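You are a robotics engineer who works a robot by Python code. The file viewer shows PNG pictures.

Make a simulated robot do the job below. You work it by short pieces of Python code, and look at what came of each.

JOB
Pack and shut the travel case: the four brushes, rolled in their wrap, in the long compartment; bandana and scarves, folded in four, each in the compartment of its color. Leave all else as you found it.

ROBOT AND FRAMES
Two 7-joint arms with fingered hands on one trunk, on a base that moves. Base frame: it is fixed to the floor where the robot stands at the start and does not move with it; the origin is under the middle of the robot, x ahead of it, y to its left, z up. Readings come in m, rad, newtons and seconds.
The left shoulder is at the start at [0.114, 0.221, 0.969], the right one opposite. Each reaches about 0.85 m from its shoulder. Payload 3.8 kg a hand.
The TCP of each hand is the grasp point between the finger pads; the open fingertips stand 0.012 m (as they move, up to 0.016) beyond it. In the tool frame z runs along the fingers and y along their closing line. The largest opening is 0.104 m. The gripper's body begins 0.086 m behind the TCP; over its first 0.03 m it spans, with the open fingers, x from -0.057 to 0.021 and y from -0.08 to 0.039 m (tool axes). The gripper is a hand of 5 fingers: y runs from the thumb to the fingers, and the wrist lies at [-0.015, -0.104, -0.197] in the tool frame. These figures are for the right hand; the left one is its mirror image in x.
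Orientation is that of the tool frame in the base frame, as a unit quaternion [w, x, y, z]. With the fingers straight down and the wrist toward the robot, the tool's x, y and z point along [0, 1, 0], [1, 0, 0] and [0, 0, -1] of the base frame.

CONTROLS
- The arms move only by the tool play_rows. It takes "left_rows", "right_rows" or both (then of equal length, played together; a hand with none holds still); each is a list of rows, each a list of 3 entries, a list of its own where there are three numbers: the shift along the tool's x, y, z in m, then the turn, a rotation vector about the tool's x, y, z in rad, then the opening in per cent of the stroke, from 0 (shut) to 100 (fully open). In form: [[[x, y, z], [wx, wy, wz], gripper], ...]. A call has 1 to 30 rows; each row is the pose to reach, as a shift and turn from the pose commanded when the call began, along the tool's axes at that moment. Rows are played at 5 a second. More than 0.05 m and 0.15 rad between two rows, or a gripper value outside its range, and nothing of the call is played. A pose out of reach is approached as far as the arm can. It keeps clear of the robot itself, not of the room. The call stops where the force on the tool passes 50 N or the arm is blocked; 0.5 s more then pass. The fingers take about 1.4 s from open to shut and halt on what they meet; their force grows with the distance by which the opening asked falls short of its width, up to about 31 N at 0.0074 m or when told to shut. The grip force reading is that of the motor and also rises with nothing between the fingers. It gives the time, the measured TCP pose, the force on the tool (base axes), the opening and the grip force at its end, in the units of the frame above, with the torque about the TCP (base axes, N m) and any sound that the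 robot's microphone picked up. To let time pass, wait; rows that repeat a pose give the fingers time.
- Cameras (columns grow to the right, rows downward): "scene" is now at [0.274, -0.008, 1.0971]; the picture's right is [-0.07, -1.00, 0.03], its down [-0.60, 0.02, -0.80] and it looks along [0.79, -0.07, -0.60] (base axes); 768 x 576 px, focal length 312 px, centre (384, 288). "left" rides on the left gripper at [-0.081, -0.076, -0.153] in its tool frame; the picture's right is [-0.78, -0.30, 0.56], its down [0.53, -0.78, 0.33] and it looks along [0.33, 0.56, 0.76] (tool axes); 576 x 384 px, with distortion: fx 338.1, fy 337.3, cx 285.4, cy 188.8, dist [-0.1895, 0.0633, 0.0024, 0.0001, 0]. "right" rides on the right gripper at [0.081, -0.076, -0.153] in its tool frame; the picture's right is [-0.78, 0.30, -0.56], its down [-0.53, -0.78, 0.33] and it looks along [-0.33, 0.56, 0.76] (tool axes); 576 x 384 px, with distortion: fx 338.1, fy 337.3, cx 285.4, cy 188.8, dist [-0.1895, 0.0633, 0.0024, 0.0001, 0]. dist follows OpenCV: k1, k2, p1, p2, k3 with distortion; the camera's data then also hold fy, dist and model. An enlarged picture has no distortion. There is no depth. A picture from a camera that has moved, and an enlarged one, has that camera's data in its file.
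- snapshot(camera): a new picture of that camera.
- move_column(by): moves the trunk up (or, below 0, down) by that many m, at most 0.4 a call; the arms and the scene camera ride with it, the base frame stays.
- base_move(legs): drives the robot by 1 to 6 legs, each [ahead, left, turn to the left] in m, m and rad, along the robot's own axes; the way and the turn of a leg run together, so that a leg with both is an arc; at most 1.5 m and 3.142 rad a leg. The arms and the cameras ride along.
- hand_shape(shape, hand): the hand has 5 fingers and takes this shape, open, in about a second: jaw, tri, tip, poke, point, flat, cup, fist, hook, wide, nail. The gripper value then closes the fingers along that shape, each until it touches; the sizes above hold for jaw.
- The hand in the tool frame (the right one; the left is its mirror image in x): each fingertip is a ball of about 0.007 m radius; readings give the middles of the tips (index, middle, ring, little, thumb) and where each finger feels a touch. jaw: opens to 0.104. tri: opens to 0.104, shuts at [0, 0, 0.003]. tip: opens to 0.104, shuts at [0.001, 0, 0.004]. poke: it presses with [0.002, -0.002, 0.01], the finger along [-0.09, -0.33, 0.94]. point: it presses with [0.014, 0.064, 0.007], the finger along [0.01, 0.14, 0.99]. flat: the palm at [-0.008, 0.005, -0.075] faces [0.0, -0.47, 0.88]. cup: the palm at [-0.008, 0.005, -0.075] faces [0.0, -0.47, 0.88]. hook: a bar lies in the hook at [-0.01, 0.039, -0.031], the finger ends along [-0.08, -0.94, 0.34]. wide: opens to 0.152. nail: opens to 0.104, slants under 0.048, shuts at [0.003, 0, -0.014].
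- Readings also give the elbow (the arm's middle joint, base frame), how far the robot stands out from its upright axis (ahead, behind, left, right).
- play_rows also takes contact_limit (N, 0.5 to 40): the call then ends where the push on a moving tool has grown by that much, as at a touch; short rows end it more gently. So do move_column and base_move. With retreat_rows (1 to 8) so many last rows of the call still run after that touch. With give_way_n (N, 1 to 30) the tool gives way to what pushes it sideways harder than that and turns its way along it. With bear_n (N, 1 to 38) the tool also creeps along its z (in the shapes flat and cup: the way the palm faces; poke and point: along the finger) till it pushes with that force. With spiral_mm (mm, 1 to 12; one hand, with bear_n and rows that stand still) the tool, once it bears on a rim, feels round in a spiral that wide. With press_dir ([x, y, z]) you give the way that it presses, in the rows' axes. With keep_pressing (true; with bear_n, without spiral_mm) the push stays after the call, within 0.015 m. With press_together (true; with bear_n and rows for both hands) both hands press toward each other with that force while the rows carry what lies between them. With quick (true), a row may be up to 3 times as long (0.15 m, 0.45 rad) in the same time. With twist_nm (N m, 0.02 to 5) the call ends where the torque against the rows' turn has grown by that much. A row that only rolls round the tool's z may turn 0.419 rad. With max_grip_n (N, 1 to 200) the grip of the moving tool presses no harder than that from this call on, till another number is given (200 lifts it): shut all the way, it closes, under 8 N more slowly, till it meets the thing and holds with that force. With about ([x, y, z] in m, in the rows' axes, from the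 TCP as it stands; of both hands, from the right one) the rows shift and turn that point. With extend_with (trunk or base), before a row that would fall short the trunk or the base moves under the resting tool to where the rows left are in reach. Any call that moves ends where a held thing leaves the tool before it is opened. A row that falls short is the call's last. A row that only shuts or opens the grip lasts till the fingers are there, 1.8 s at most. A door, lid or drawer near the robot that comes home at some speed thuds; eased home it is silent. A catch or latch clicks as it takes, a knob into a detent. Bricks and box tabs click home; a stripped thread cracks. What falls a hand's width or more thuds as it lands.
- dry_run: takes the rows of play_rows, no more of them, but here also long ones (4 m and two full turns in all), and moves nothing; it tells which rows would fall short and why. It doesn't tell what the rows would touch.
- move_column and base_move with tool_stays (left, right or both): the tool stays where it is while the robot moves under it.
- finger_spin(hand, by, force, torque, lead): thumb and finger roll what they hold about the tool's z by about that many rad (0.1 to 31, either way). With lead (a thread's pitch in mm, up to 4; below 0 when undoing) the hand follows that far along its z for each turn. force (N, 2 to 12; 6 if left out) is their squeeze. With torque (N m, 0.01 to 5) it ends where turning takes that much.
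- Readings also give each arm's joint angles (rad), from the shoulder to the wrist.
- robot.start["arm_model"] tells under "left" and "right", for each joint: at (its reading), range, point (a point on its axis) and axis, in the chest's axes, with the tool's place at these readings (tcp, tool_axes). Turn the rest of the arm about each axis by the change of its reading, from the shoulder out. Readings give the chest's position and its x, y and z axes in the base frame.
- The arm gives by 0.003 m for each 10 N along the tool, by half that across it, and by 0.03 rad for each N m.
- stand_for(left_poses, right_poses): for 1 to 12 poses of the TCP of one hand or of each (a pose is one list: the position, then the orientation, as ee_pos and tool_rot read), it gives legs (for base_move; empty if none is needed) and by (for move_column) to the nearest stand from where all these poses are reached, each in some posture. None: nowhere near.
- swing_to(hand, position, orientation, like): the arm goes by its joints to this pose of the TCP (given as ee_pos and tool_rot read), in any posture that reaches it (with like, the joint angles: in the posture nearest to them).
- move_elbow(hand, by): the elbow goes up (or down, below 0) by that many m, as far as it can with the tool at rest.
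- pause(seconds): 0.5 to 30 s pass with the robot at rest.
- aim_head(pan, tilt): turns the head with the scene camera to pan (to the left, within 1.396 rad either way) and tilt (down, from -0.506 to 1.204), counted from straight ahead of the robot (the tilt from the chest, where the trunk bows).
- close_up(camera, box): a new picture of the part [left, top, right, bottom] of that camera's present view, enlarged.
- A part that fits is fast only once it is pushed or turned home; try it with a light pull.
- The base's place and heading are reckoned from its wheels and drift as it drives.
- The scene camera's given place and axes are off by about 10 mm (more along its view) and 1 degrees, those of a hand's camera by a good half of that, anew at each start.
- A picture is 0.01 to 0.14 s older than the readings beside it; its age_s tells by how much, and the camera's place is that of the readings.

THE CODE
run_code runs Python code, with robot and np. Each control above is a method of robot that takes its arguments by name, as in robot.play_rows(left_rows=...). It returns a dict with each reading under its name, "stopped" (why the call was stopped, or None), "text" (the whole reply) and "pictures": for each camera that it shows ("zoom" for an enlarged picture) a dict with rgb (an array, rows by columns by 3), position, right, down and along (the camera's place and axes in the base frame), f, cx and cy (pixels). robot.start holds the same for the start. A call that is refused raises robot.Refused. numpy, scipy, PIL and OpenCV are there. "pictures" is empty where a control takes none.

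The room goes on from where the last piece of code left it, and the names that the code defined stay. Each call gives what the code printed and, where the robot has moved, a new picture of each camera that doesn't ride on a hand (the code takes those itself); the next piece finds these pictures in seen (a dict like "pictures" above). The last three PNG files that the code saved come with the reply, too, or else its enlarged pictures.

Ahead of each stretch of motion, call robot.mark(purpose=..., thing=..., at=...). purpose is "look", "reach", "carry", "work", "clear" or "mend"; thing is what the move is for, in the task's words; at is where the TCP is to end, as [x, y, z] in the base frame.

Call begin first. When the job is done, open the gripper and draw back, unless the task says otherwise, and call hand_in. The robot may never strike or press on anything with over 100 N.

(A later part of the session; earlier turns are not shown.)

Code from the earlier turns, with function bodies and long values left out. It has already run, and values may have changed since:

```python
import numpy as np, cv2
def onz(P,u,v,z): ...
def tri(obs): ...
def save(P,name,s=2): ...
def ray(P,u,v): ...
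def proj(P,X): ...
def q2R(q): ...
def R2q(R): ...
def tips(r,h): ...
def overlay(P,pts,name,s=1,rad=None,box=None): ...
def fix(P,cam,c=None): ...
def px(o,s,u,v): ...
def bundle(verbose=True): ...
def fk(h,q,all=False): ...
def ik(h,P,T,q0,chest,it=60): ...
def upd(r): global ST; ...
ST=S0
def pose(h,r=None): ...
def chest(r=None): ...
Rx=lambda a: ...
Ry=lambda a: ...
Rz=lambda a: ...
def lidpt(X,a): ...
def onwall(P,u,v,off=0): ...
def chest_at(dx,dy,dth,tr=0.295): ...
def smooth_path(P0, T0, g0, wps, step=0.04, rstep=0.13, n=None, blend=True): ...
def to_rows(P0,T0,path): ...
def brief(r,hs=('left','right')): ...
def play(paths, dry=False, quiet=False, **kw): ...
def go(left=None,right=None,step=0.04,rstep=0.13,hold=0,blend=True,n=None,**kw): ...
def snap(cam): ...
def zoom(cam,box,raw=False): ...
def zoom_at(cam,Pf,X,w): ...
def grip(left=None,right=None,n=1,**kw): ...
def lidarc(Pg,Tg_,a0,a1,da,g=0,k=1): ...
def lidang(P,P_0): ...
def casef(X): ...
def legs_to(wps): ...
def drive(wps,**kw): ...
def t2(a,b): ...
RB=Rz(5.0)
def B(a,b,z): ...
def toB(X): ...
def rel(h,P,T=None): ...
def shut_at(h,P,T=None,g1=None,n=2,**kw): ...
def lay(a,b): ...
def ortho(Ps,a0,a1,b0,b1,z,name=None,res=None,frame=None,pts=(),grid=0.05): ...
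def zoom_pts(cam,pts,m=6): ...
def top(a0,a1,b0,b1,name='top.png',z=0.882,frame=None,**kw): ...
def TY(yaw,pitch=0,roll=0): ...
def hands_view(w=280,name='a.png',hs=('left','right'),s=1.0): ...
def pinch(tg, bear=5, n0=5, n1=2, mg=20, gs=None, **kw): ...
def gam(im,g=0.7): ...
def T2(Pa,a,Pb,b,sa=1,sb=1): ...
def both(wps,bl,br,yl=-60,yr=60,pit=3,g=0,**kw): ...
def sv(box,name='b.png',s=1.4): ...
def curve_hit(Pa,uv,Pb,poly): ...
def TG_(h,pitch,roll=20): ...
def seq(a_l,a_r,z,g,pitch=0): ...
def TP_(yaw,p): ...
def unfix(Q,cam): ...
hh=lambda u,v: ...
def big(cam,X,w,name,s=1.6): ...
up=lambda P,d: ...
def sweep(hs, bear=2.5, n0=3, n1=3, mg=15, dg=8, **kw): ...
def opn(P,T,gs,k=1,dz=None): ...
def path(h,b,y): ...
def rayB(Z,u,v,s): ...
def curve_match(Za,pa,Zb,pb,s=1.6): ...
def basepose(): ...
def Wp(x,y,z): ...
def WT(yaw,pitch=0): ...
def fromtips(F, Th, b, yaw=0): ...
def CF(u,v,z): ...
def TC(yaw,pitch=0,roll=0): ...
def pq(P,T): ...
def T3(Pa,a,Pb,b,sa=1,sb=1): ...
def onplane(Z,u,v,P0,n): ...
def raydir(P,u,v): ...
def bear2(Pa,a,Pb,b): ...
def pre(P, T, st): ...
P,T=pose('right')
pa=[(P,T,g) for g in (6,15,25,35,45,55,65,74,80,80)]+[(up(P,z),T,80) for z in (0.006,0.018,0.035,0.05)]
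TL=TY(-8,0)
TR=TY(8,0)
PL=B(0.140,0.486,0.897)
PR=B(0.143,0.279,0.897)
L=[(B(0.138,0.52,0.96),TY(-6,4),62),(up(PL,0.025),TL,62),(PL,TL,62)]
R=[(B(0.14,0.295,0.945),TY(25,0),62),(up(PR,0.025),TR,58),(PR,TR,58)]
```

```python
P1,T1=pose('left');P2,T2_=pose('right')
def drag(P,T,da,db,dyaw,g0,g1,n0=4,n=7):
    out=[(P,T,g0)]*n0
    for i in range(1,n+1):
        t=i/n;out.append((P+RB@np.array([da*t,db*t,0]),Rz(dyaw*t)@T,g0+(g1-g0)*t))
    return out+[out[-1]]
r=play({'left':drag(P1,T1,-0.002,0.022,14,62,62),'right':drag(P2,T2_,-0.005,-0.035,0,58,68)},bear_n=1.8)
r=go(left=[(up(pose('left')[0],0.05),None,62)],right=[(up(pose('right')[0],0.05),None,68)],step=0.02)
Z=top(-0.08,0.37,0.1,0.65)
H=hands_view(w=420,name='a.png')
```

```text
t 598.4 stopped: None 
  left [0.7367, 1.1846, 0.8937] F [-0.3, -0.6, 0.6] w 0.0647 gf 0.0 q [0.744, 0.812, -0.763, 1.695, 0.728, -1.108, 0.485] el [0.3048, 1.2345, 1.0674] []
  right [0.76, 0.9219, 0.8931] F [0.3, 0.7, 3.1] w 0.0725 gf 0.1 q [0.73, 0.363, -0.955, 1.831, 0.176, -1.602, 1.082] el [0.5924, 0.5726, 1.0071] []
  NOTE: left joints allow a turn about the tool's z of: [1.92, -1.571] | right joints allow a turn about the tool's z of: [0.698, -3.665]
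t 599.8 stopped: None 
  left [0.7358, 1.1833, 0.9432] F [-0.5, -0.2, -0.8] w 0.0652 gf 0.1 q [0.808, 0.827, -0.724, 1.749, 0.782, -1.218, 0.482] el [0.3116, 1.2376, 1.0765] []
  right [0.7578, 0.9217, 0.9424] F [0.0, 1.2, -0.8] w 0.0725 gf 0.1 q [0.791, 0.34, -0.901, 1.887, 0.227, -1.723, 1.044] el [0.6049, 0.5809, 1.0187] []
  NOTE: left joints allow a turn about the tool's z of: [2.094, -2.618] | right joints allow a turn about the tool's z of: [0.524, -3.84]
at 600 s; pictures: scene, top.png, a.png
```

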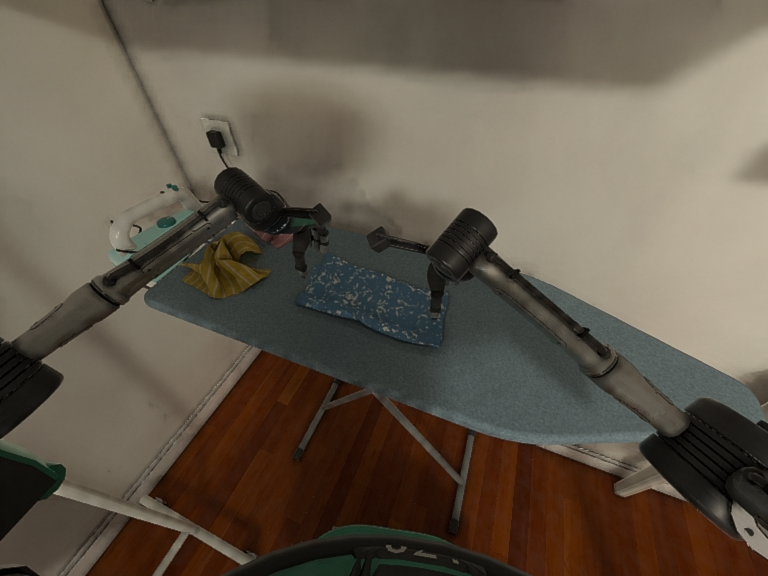

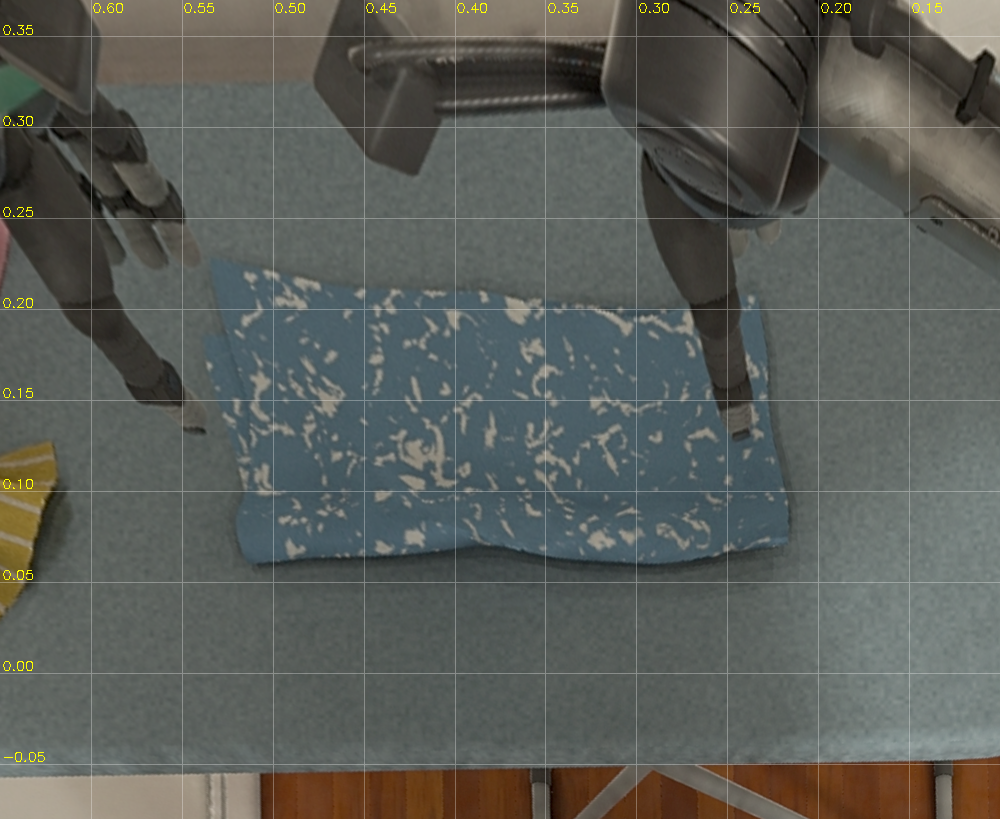

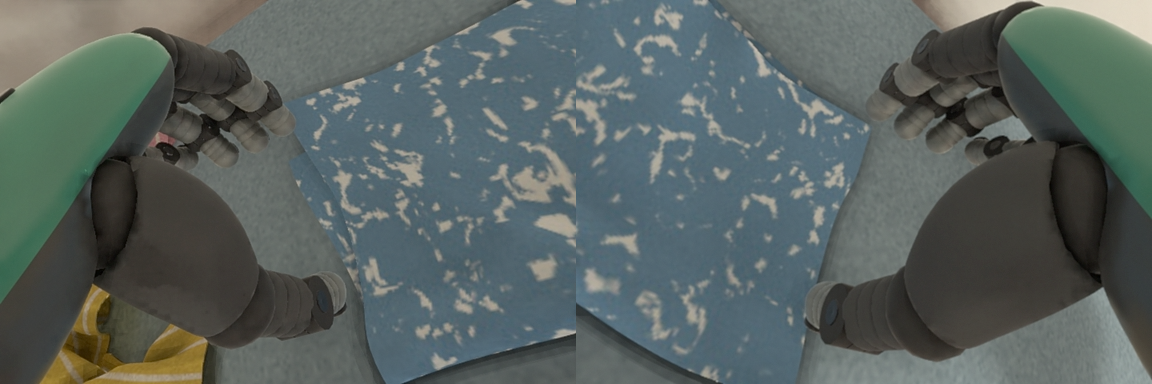

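```python
TL=TY(0,0);PL=B(0.153,0.502,0.896)
robot.mark(purpose='mend',thing='bandana',at=B(0.118,0.504,0.893).tolist())
r=go(left=[(up(PL,0.02),TL,66),(PL,TL,66)],step=0.02)
P1,T1=pose('left')
r=play({'left':drag(P1,T1,-0.034,0.002,0,66,66,n0=3,n=6)},bear_n=1.8)
r=go(left=[(up(pose('left')[0],0.05),None,62)],step=0.02)
Z=top(-0.08,0.37,0.1,0.65)
H=hands_view(w=420,name='a.png')
```

```text
t 601.1 stopped: None 
  left [0.7519, 1.1798, 0.8959] F [0.2, -0.1, -0.1] w 0.069 gf 0.0 q [0.789, 0.763, -0.77, 1.616, 0.794, -1.096, 0.332] el [0.3198, 1.2306, 1.0667] []
  NOTE: left joints allow a turn about the tool's z of: [1.571, -2.443]
t 603.7 stopped: None 
  left [0.718, 1.1782, 0.8925] F [1.2, 0.8, 1.8] w 0.0693 gf 0.1 q [0.7, 0.867, -0.738, 1.756, 0.799, -1.082, 0.382] el [0.2894, 1.2391, 1.0689] []
  NOTE: left joints allow a turn about the tool's z of: [2.094, -1.571]
t 605.1 stopped: None 
  left [0.7177, 1.1784, 0.943] F [-0.1, 0.0, 0.9] w 0.0648 gf 0.1 q [0.766, 0.885, -0.7, 1.81, 0.86, -1.194, 0.384] el [0.2948, 1.2442, 1.0818] []
  NOTE: left joints allow a turn about the tool's z of: [2.269, -1.396]
at 605 s; pictures: scene, top.png, a.png
```

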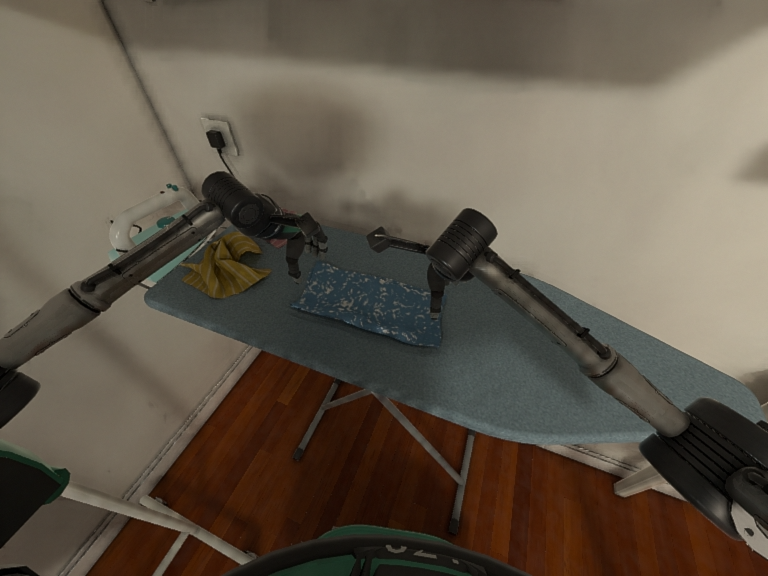

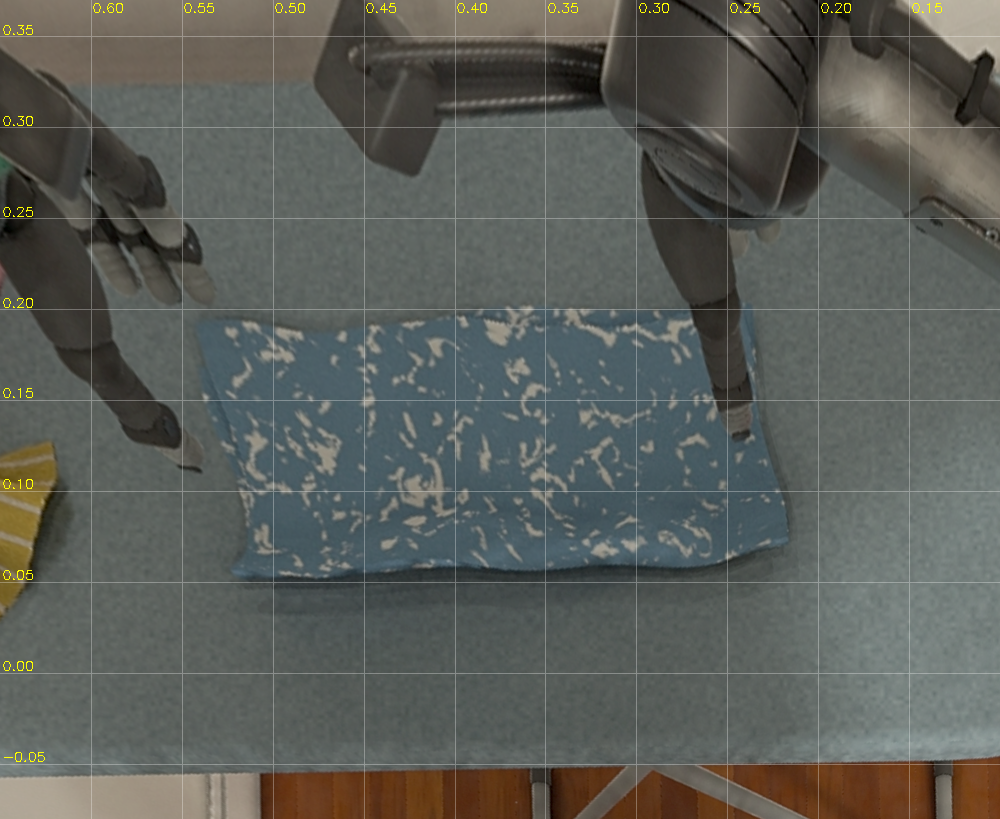

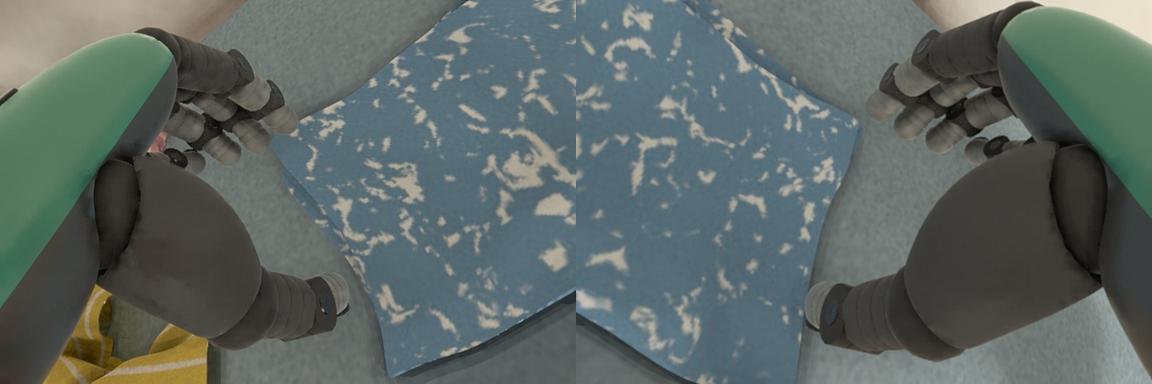

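```python
TL=TY(0,6);PL=B(0.062,0.365,0.897)
robot.mark(purpose='reach',thing='bandana',at=PL.tolist())
L=[(B(0.08,0.41,0.945),TY(0,5),34),(up(PL,0.025),TL,34),(PL,TL,34)]
R=[(B(0.16,0.24,0.965),TY(50,0),60),(B(0.185,0.31,0.975),TY(93,0),55)]
go(left=L,right=R,step=0.025,dry=True)
r=go(left=L,right=R,step=0.025,rstep=0.14)
print([toB(t).round(4) for t in tips(ST,'left')])
H=hands_view(w=260,name='a.png')
Z=top(-0.08,0.37,0.1,0.65)
```

```text
every row is in reach
left fingertips at the last pose, as now bent (base frame): [[0.714, 1.033, 0.897], [0.711, 1.049, 0.897], [0.71, 1.066, 0.901], [0.707, 1.079, 0.912], [0.634, 1.032, 0.89]]
right fingertips at the last pose, as now bent (base frame): [[0.79, 1.032, 0.972], [0.806, 1.035, 0.972], [0.823, 1.037, 0.976], [0.837, 1.037, 0.988], [0.808, 0.947, 0.973]]
t 608.1 stopped: None 
  left [0.6731, 1.0351, 0.8968] F [0.0, -0.4, -0.2] w 0.0359 gf 0.1 q [0.539, 0.801, -0.838, 2.159, 0.382, -1.213, 0.78] el [0.2767, 1.2165, 1.0361] []
  right [0.8008, 0.9907, 0.9757] F [0.9, 0.5, 0.5] w 0.0574 gf 0.1 q [1.114, 0.241, -0.831, 1.229, 1.255, -1.367, -0.663] el [0.6472, 0.6253, 1.0921] []
  NOTE: left joints allow a turn about the tool's z of: [3.84, -1.571] | right joints allow a turn about the tool's z of: [2.269, -0.698]
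[array([0.087 , 0.3589, 0.8955]), array([0.0876, 0.3757, 0.8961]), array([0.0875, 0.393 , 0.8992]), array([0.0869, 0.4086, 0.9109]), array([0.0372, 0.3651, 0.8915])]
at 608 s; pictures: scene, a.png, top.png
```

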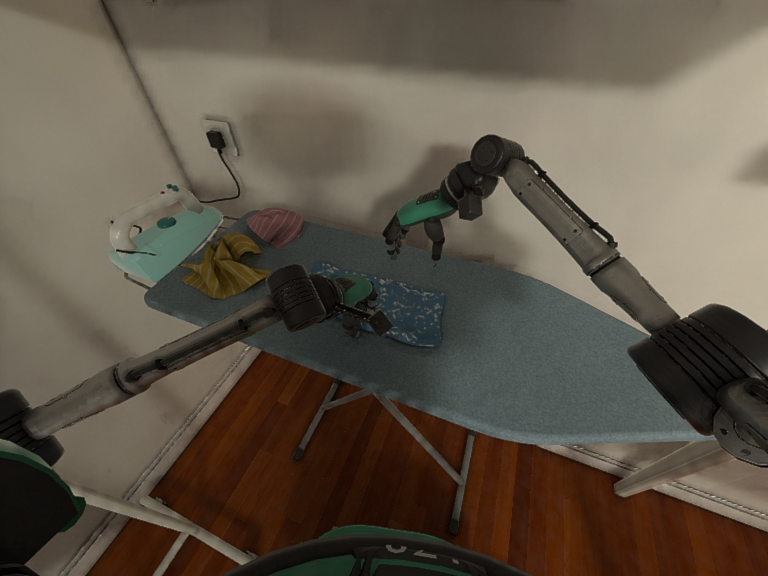

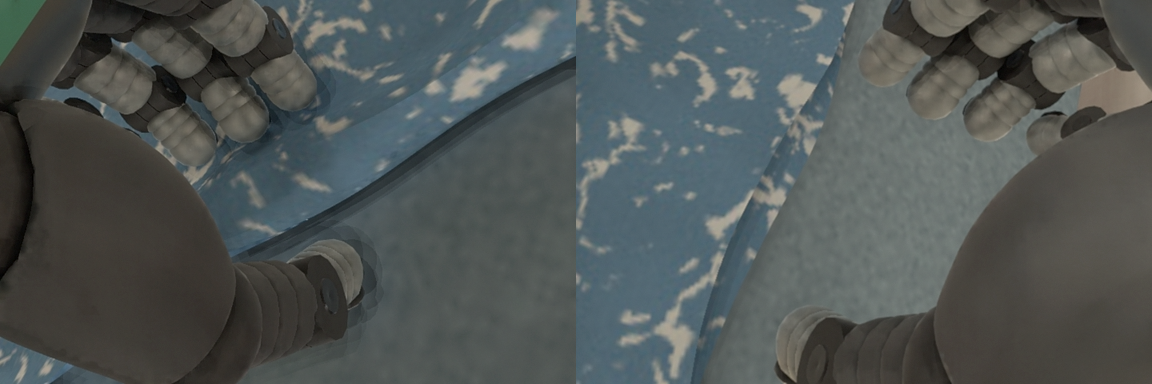

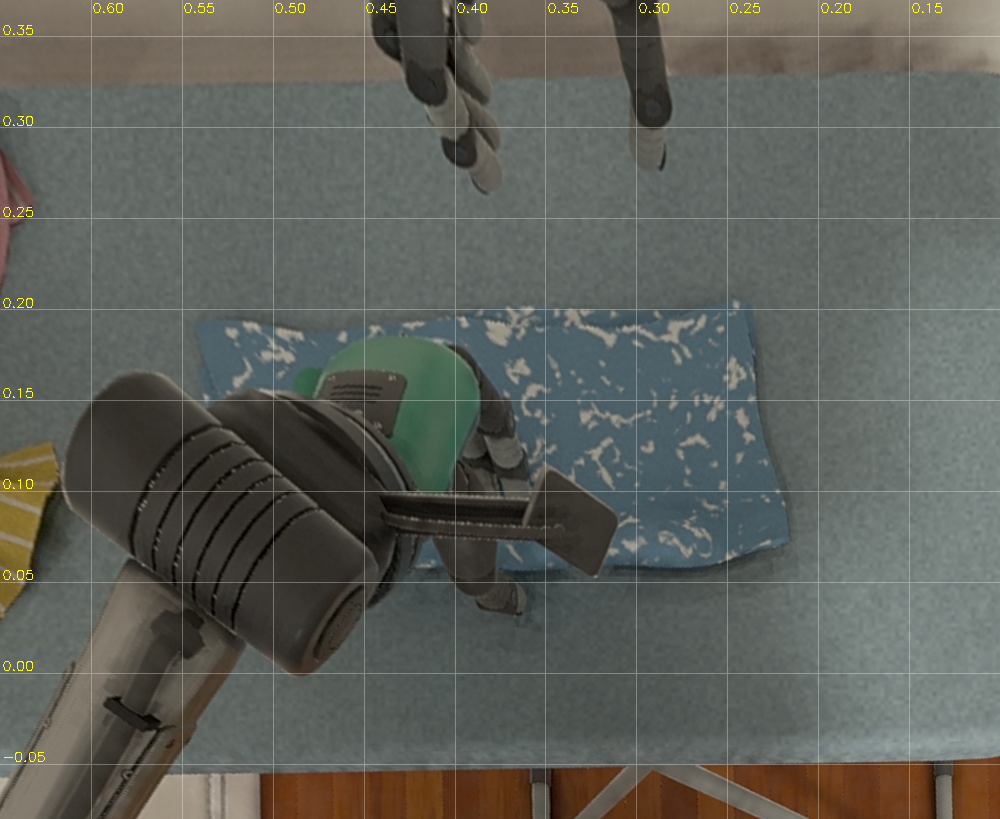

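```python
import inspect, time
S=snap('scene');save(S,'s.png',1.5)
top(-0.06,0.34,0.1,0.9,name='top.png')
hands_view(w=380,name='a.png')
print(ST['text'])
```

```text
time: 608.1
left_ee_pos: [0.6731, 1.0351, 0.8968]
left_tool_rot: [0.037, 0.674, 0.737, 0.038]
left_wrist_force: [0.0, -0.4, -0.2]
left_moment: [-0.04, -0.01, -0.01]
left_gripper_width: 0.0359
left_grip_force: 0.1
left_shape: jaw
left_fingertips: [[-0.0061, 0.0247, 0.004], [0.0107, 0.0254, 0.0034], [0.028, 0.0256, 0.0002], [0.0435, 0.0263, -0.0115], [0.0002, -0.0253, 0.0026]]
left_joint angles: [0.539, 0.801, -0.838, 2.159, 0.382, -1.213, 0.78]
left_elbow: [0.2767, 1.2165, 1.0361]
right_ee_pos: [0.8008, 0.9907, 0.9757]
right_tool_rot: [-0.001, -0.074, 0.997, 0.0]
right_wrist_force: [0.9, 0.5, 0.5]
right_moment: [-0.01, -0.02, -0.01]
right_gripper_width: 0.0574
right_grip_force: 0.1
right_shape: jaw
right_fingertips: [[0.0061, 0.0353, 0.0042], [-0.0108, 0.0357, 0.0039], [-0.0279, 0.0376, -0.0001], [-0.0401, 0.0354, -0.0095], [0.0009, -0.0354, 0.0033]]
right_joint angles: [1.114, 0.241, -0.831, 1.229, 1.255, -1.367, -0.663]
right_elbow: [0.6472, 0.6253, 1.0921]
left joints allow a turn about the tool's z of: [3.84, -1.571]
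right joints allow a turn about the tool's z of: [2.269, -0.698]
trunk travel left (down, up): [-0.295, 0.162]
robot x, y, heading: [0.2837, 0.7802, 0.357]
stands out: [0.626, 0.368, 0.49, 0.363]
chest position: [0.2734, 0.7732, 1.2224]
chest axes: [[0.9339, 0.3505, -0.0703], [-0.3514, 0.9362, -0.0001], [0.0658, 0.0247, 0.9975]]
head pan, tilt: [0.122, 0.723]
at 608 s; pictures: s.png, top.png, a.png
```

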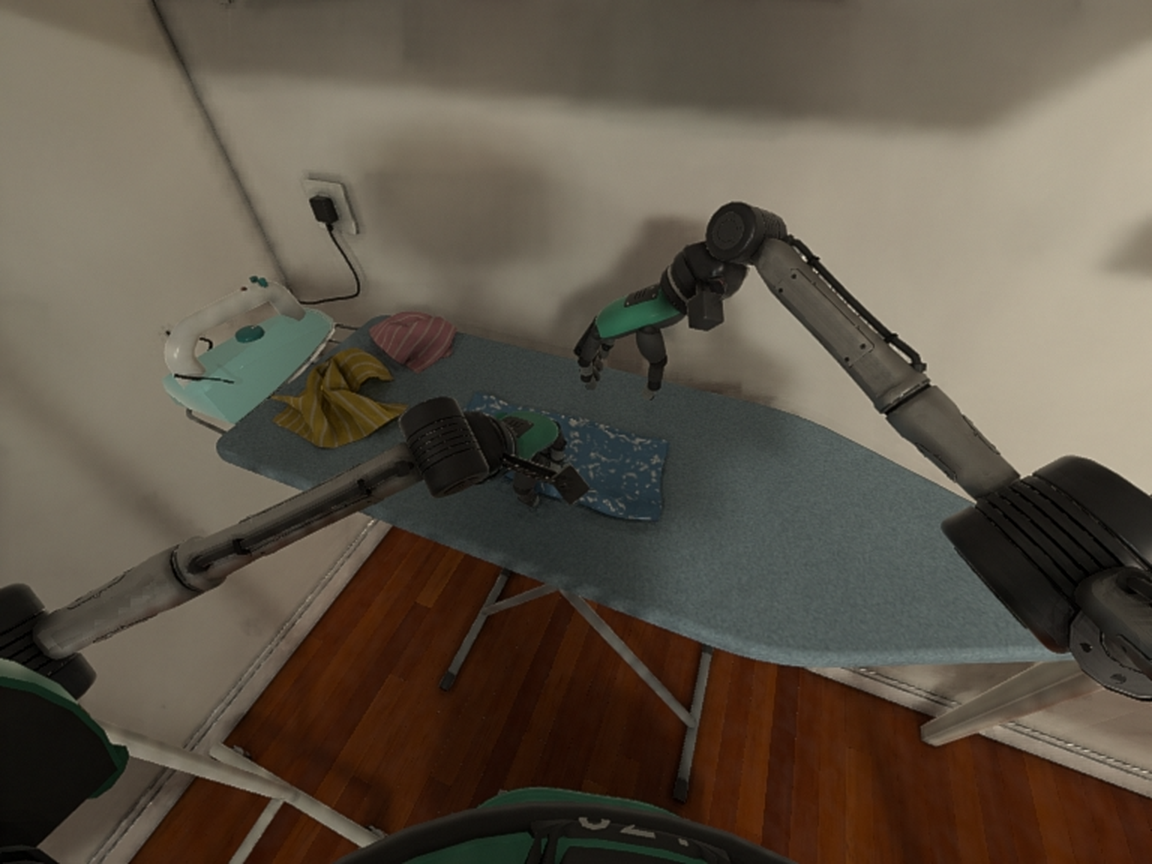

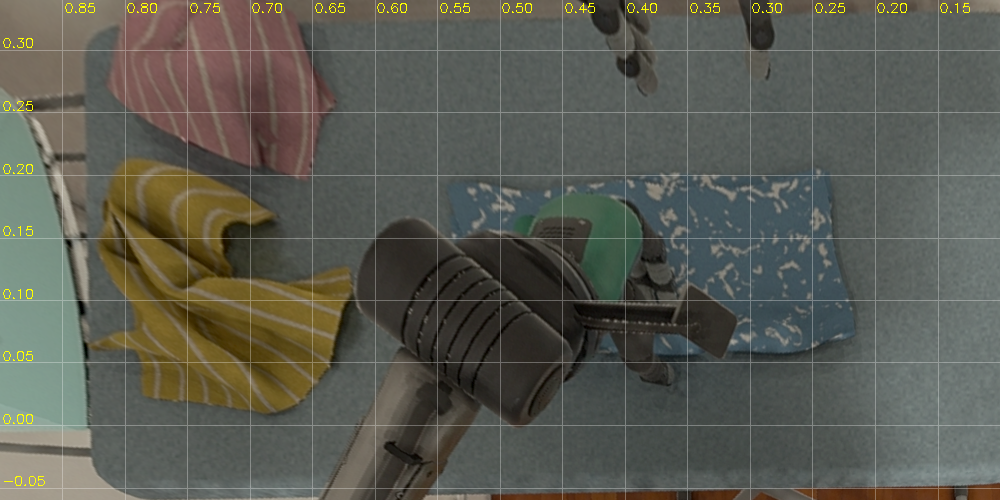

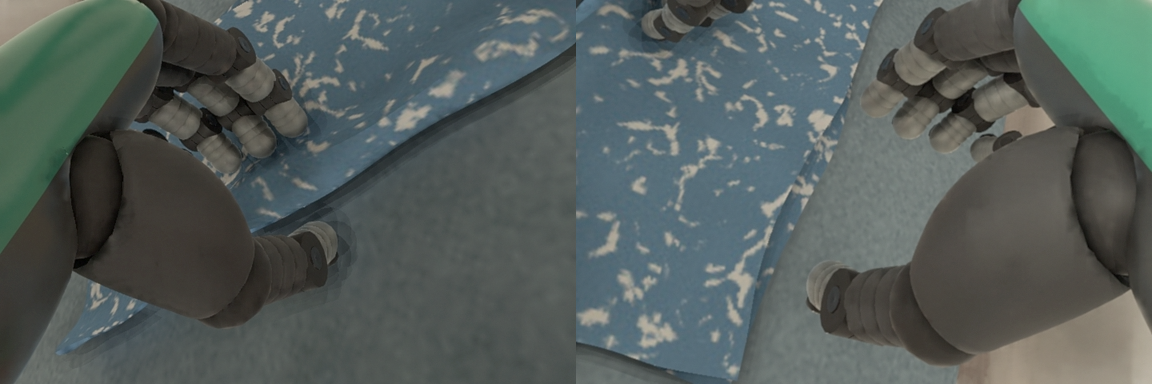

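```python
robot.mark(purpose='reach',thing='bandana',at=[float(v) for v in B(0.078,0.365,0.892)])
r=sweep({'left':0.8},bear=2,n0=4)
r=grip(left=0,n=1,max_grip_n=15)
print(toB(pose('left')[0]))
hands_view(w=380,name='a.png')
```

```text
t 611.0 stopped: None 
  left [0.6891, 1.0359, 0.8936] F [0.9, -0.1, 3.2] w 0.0104 gf 15.3 q [0.564, 0.761, -0.845, 2.1, 0.386, -1.201, 0.756] el [0.2872, 1.2116, 1.0301] []
  NOTE: left joints allow a turn about the tool's z of: [2.793, -1.222]
t 611.7 stopped: None 
  left [0.6891, 1.0361, 0.8938] F [-0.3, 0.6, 3.6] w 0.0092 gf 14.9 q [0.565, 0.761, -0.845, 2.1, 0.386, -1.201, 0.756] el [0.2872, 1.2116, 1.0301] []
  NOTE: left joints allow a turn about the tool's z of: [2.793, -1.222]
[0.0781 0.3646 0.8938]
at 612 s; pictures: scene, a.png
```

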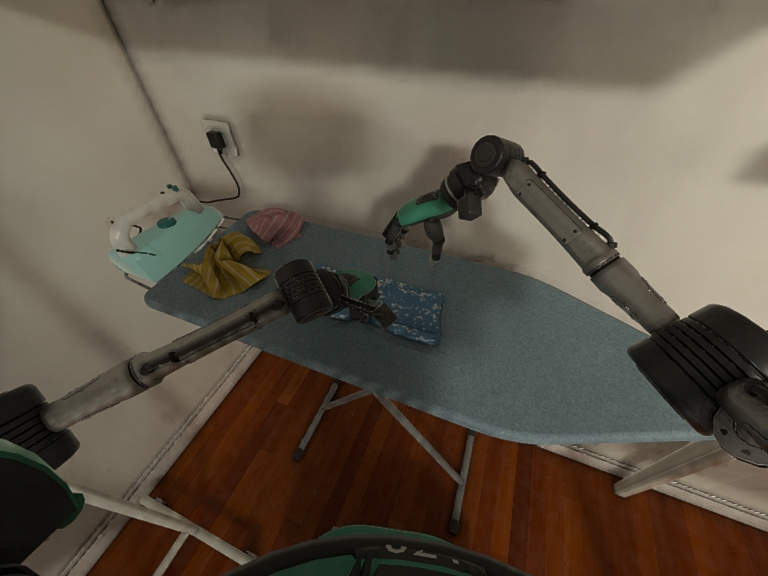

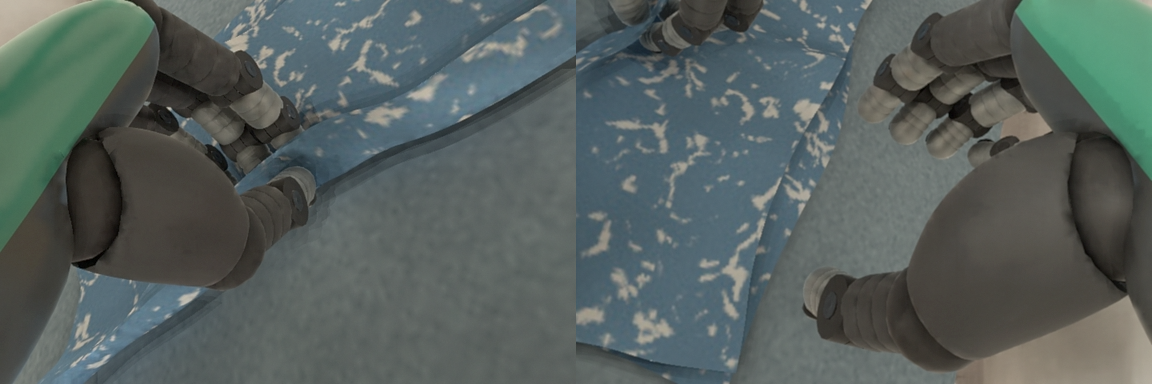

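```python
robot.mark(purpose='work',thing='bandana',at=[float(v) for v in B(0.082,0.367,0.95)])
r=go(left=[(B(0.080,0.366,0.92),TY(0,14),0),(B(0.082,0.367,0.95),TY(0,32),0)],step=0.015,rstep=0.1,max_grip_n=15)
hands_view(w=480,name='a.png')
sv([250,220,480,390],'b.png')
```

```text
t 613.6 stopped: None 
  left [0.6922, 1.0389, 0.9482] F [0.2, -0.5, -0.4] w 0.0084 gf 15.0 q [0.312, 0.874, -0.744, 2.286, -0.115, -0.89, 1.004] el [0.2283, 1.2154, 1.0311] []
  NOTE: left joints allow a turn about the tool's z of: [0.873, -1.92]
at 614 s; pictures: scene, a.png, b.png
```

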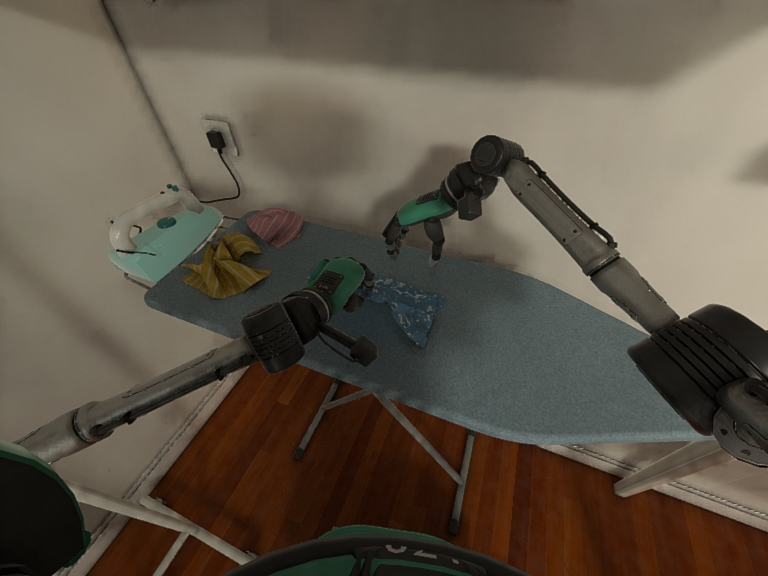

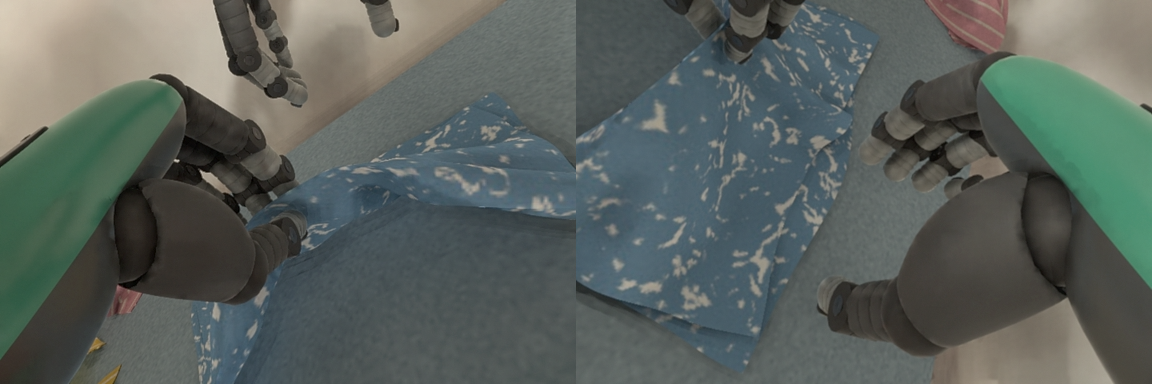

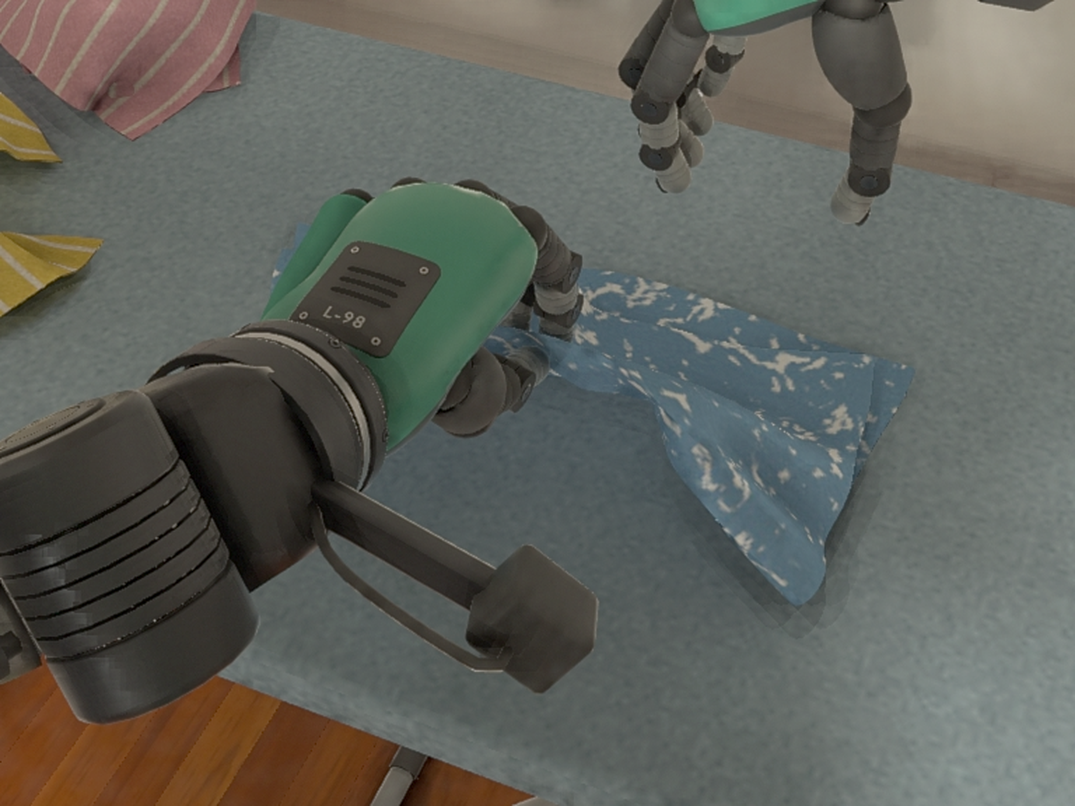

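```python
Zr=big('right',B(0.14,0.37,0.9),330,'a.png',s=1.8)
top(-0.02,0.26,0.18,0.6,name='top.png')
print(Zr['rgb'].shape)
```

```text
(384, 576, 3)
at 614 s; pictures: a.png, top.png
```

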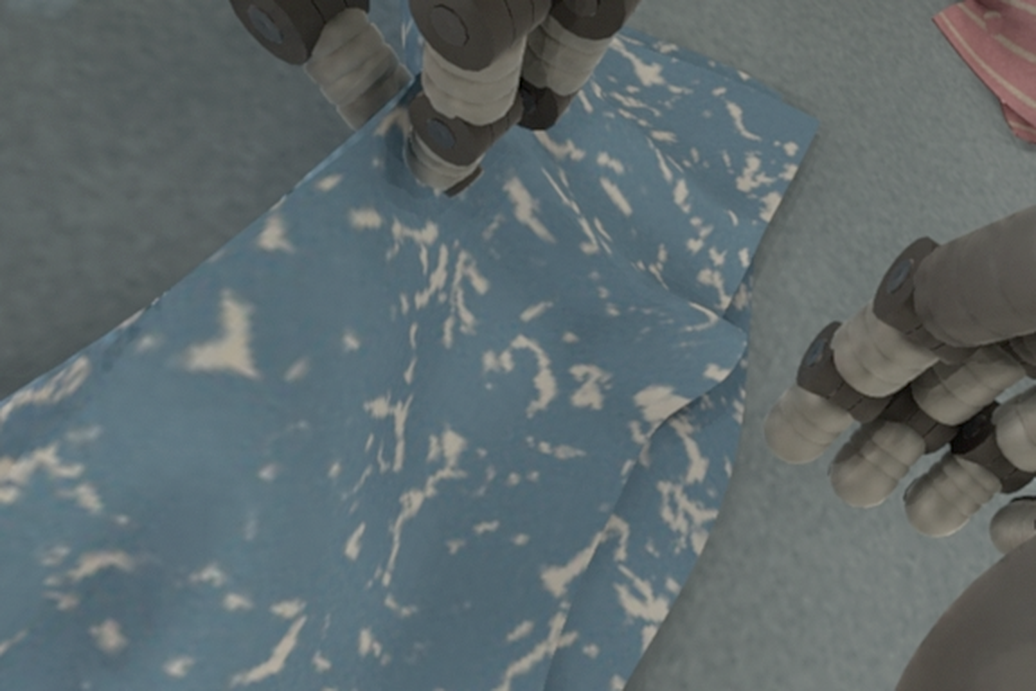

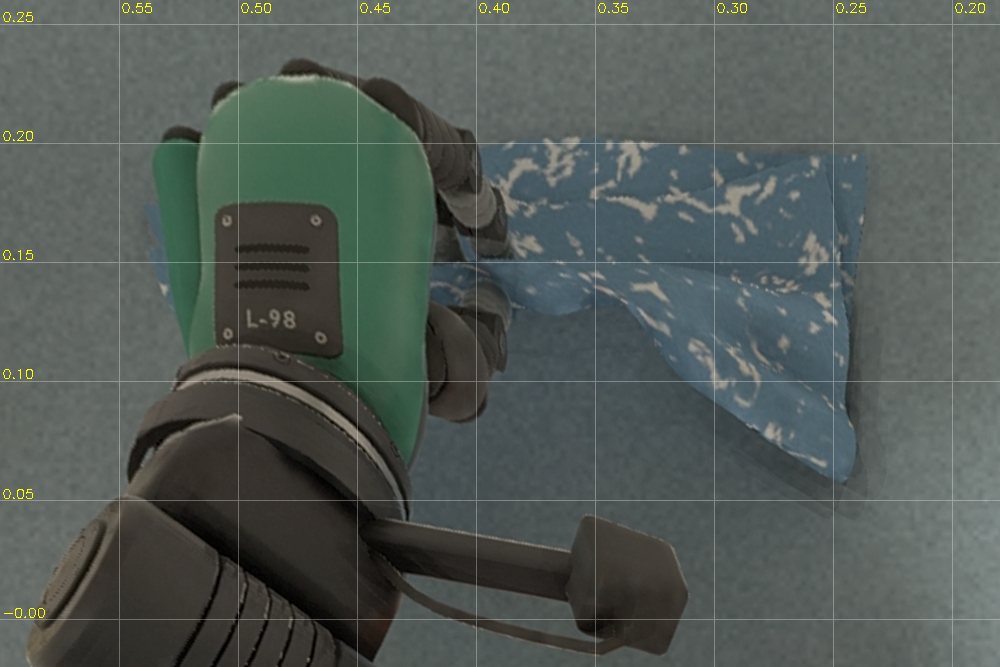

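```python
robot.mark(purpose='work',thing='bandana',at=[float(v) for v in B(0.092,0.37,0.972)])
L=[(B(0.092,0.37,0.972),TY(0,48),0)];Rr=[(B(0.19,0.365,0.975),TY(92,0),55)]
go(left=L,right=Rr,step=0.015,rstep=0.08,dry=True)
r=go(left=L,right=Rr,step=0.015,rstep=0.08,max_grip_n=15)
hands_view(w=480,name='a.png')
sv([250,220,480,390],'b.png')
```

```text
every row is in reach
left fingertips at the last pose, as now bent (base frame): [[0.713, 1.038, 0.977], [0.71, 1.056, 0.977], [0.705, 1.071, 0.977], [0.695, 1.086, 0.986], [0.7, 1.042, 0.97]]
right fingertips at the last pose, as now bent (base frame): [[0.791, 1.081, 0.97], [0.808, 1.083, 0.97], [0.825, 1.086, 0.974], [0.838, 1.086, 0.984], [0.806, 1.01, 0.971]]
t 615.2 stopped: None 
  left [0.7023, 1.0436, 0.9712] F [0.4, 0.0, 0.0] w 0.0084 gf 14.7 q [0.113, 0.81, -0.646, 2.257, -0.606, -0.674, 1.248] el [0.1951, 1.1911, 1.0059] []
  right [0.8024, 1.0459, 0.9736] F [-0.8, 0.2, -0.8] w 0.0571 gf 0.1 q [1.197, 0.068, -0.86, 0.993, 1.213, -1.306, -0.679] el [0.6419, 0.6775, 1.1088] []
  NOTE: left joints allow a turn about the tool's z of: [1.047, -1.396] | right joints allow a turn about the tool's z of: [2.269, -0.349]
at 615 s; pictures: scene, a.png, b.png
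```

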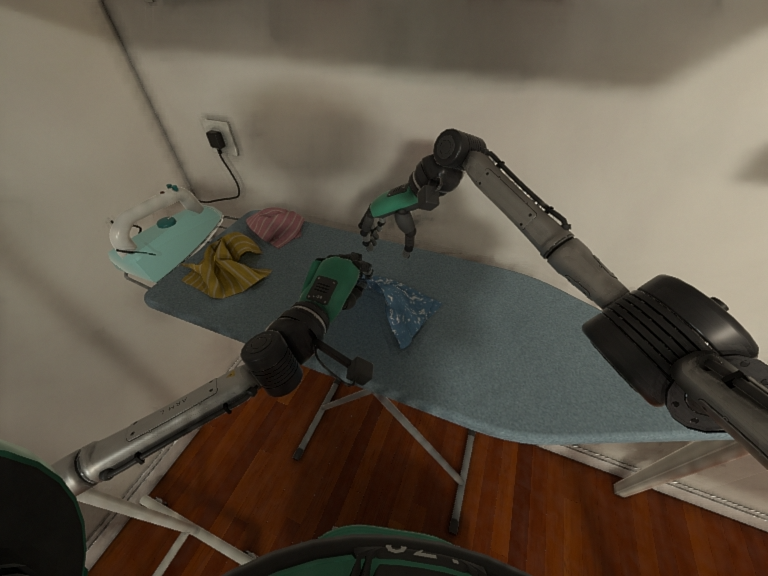

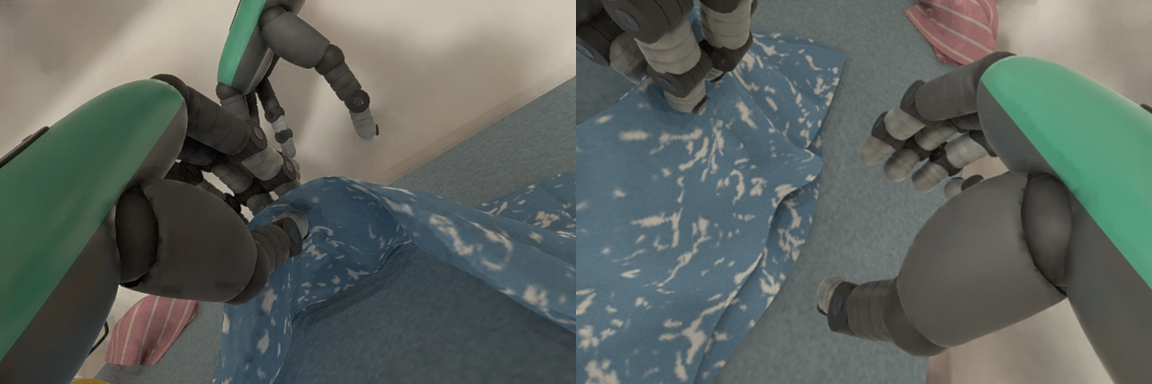

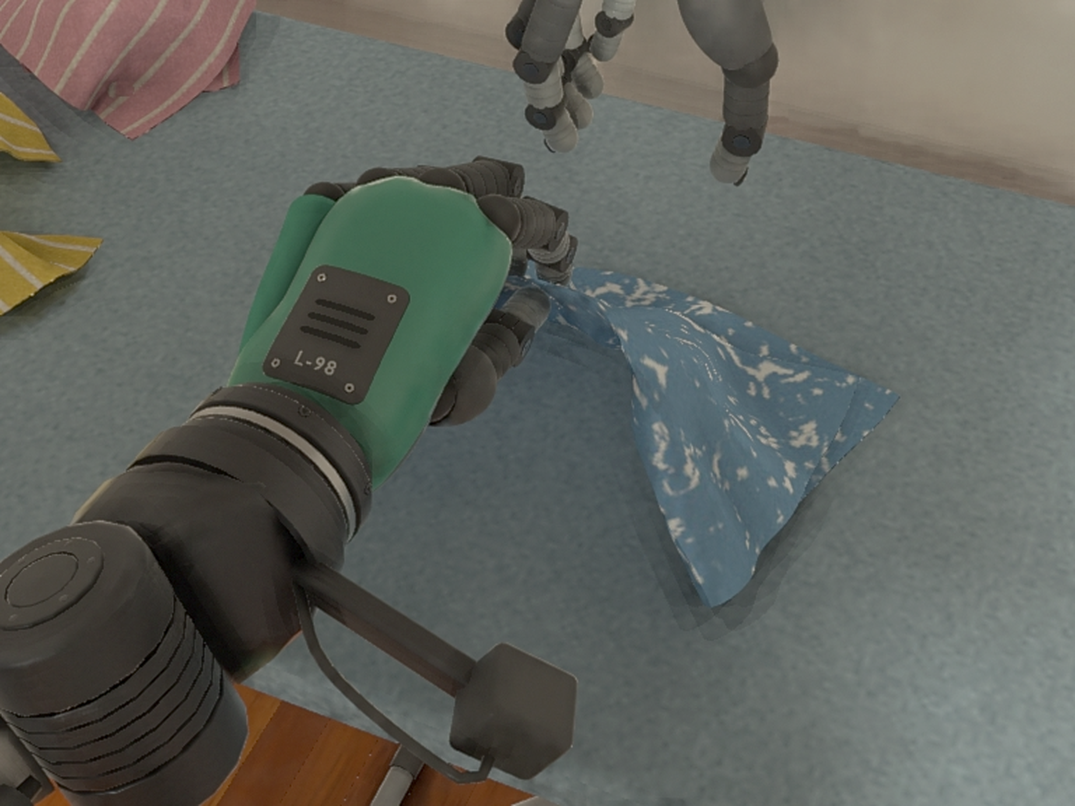

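```python
Zr=big('right',B(0.15,0.375,0.91),300,'a.png',s=1.8)
Zl=big('left',B(0.15,0.375,0.92),300,'b.png',s=1.8)
```

```text
at 615 s; pictures: a.png, b.png
```

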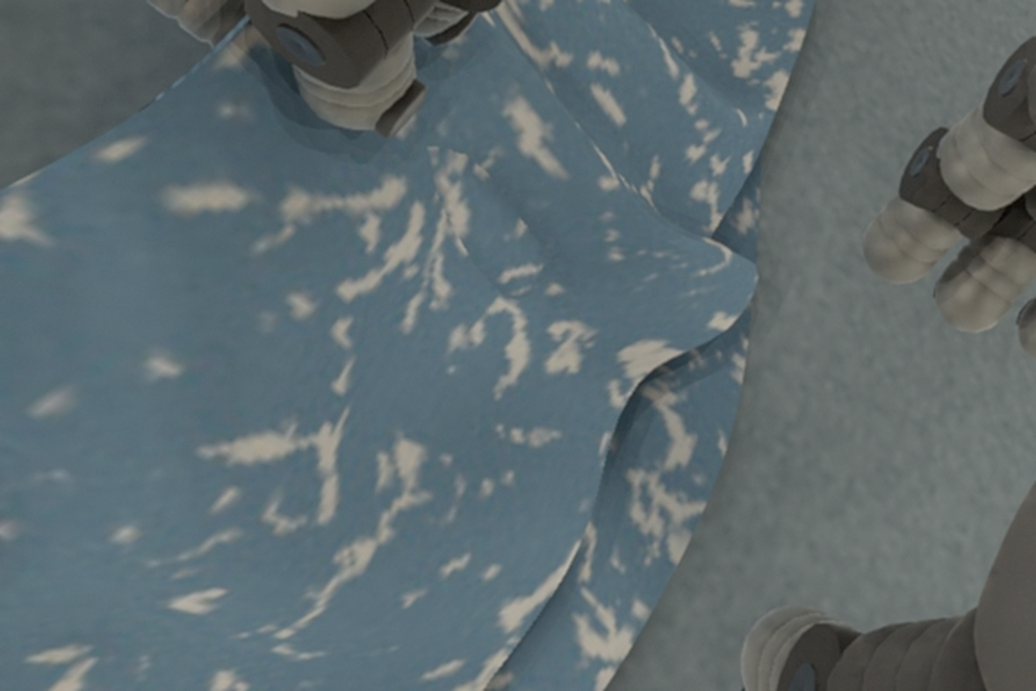

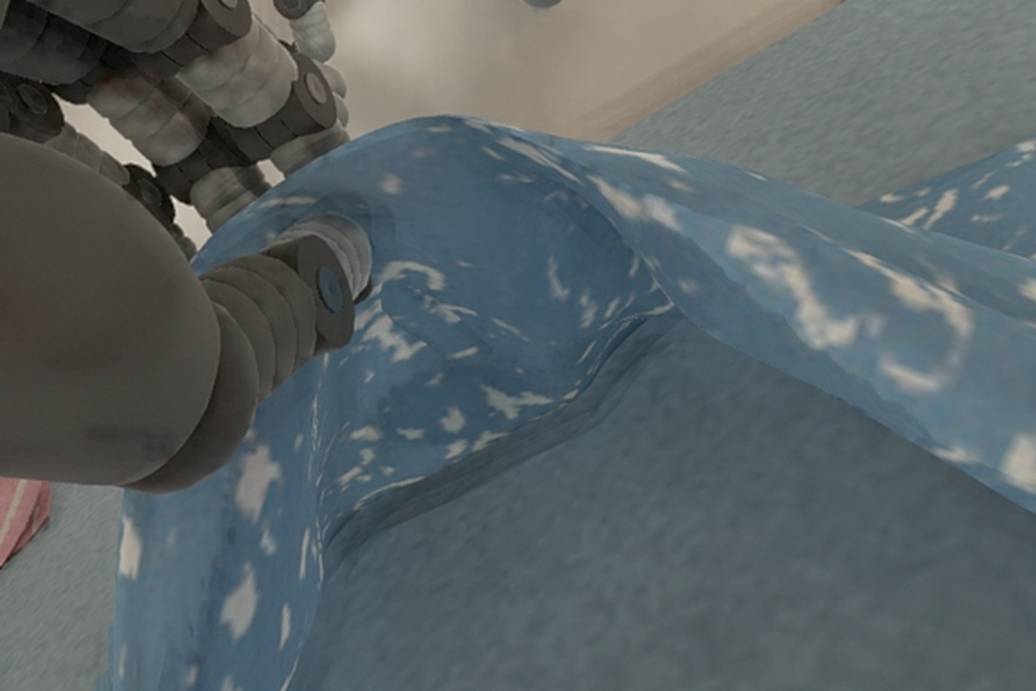

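```python
Zr0=big('right',B(0.15,0.375,0.91),420,'a0.png',s=1.0)
robot.mark(purpose='reach',thing='bandana',at=[float(v) for v in B(0.15,0.375,0.91)])
r=go(right=[(B(0.162,0.376,0.972),TY(92,0),85)],step=0.015)
Zr1=big('right',B(0.15,0.375,0.91),420,'a.png',s=1.8)
def stereo(Z0,Z1,maxe=0.0015,nfeat=400):
    g0=cv2.cvtColor(Z0['rgb'].astype(np.uint8),cv2.COLOR_RGB2GRAY);g1=cv2.cvtColor(Z1['rgb'].astype(np.uint8),cv2.COLOR_RGB2GRAY)
    s=cv2.SIFT_create(contrastThreshold=0.015);k0,d0=s.detectAndCompute(g0,None);k1,d1=s.detectAndCompute(g1,None)
    m=cv2.BFMatcher().knnMatch(d0,d1,k=2);out=[]
    for a,b in m:
        if a.distance<0.75*b.distance:
            p=k0[a.queryIdx].pt;q=k1[a.trainIdx].pt
            X,e=tri([(Z0,*p),(Z1,*q)])
            if np.max(e)<maxe: out.append((*toB(X),*q))
    return np.array(out)
pts=stereo(Zr0,Zr1,0.003);print(len(pts))
import matplotlib;matplotlib.use('Agg');import matplotlib.pyplot as plt
```

```text
t 616.6 stopped: None 
  right [0.771, 1.0551, 0.9713] F [-0.8, 0.0, 0.0] w 0.0907 gf 0.1 q [1.147, 0.082, -0.885, 1.127, 1.173, -1.302, -0.576] el [0.6379, 0.6732, 1.0978] []
  NOTE: right joints allow a turn about the tool's z of: [2.269, -0.524]
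0
Traceback (most recent call last):
  File "code195", line 16, in <module>
    import matplotlib;matplotlib.use('Agg');import matplotlib.pyplot as plt
    ^^^^^^^^^^^^^^^^^
ModuleNotFoundError: No module named 'matplotlib'
at 617 s; pictures: scene, a0.png, a.png
```

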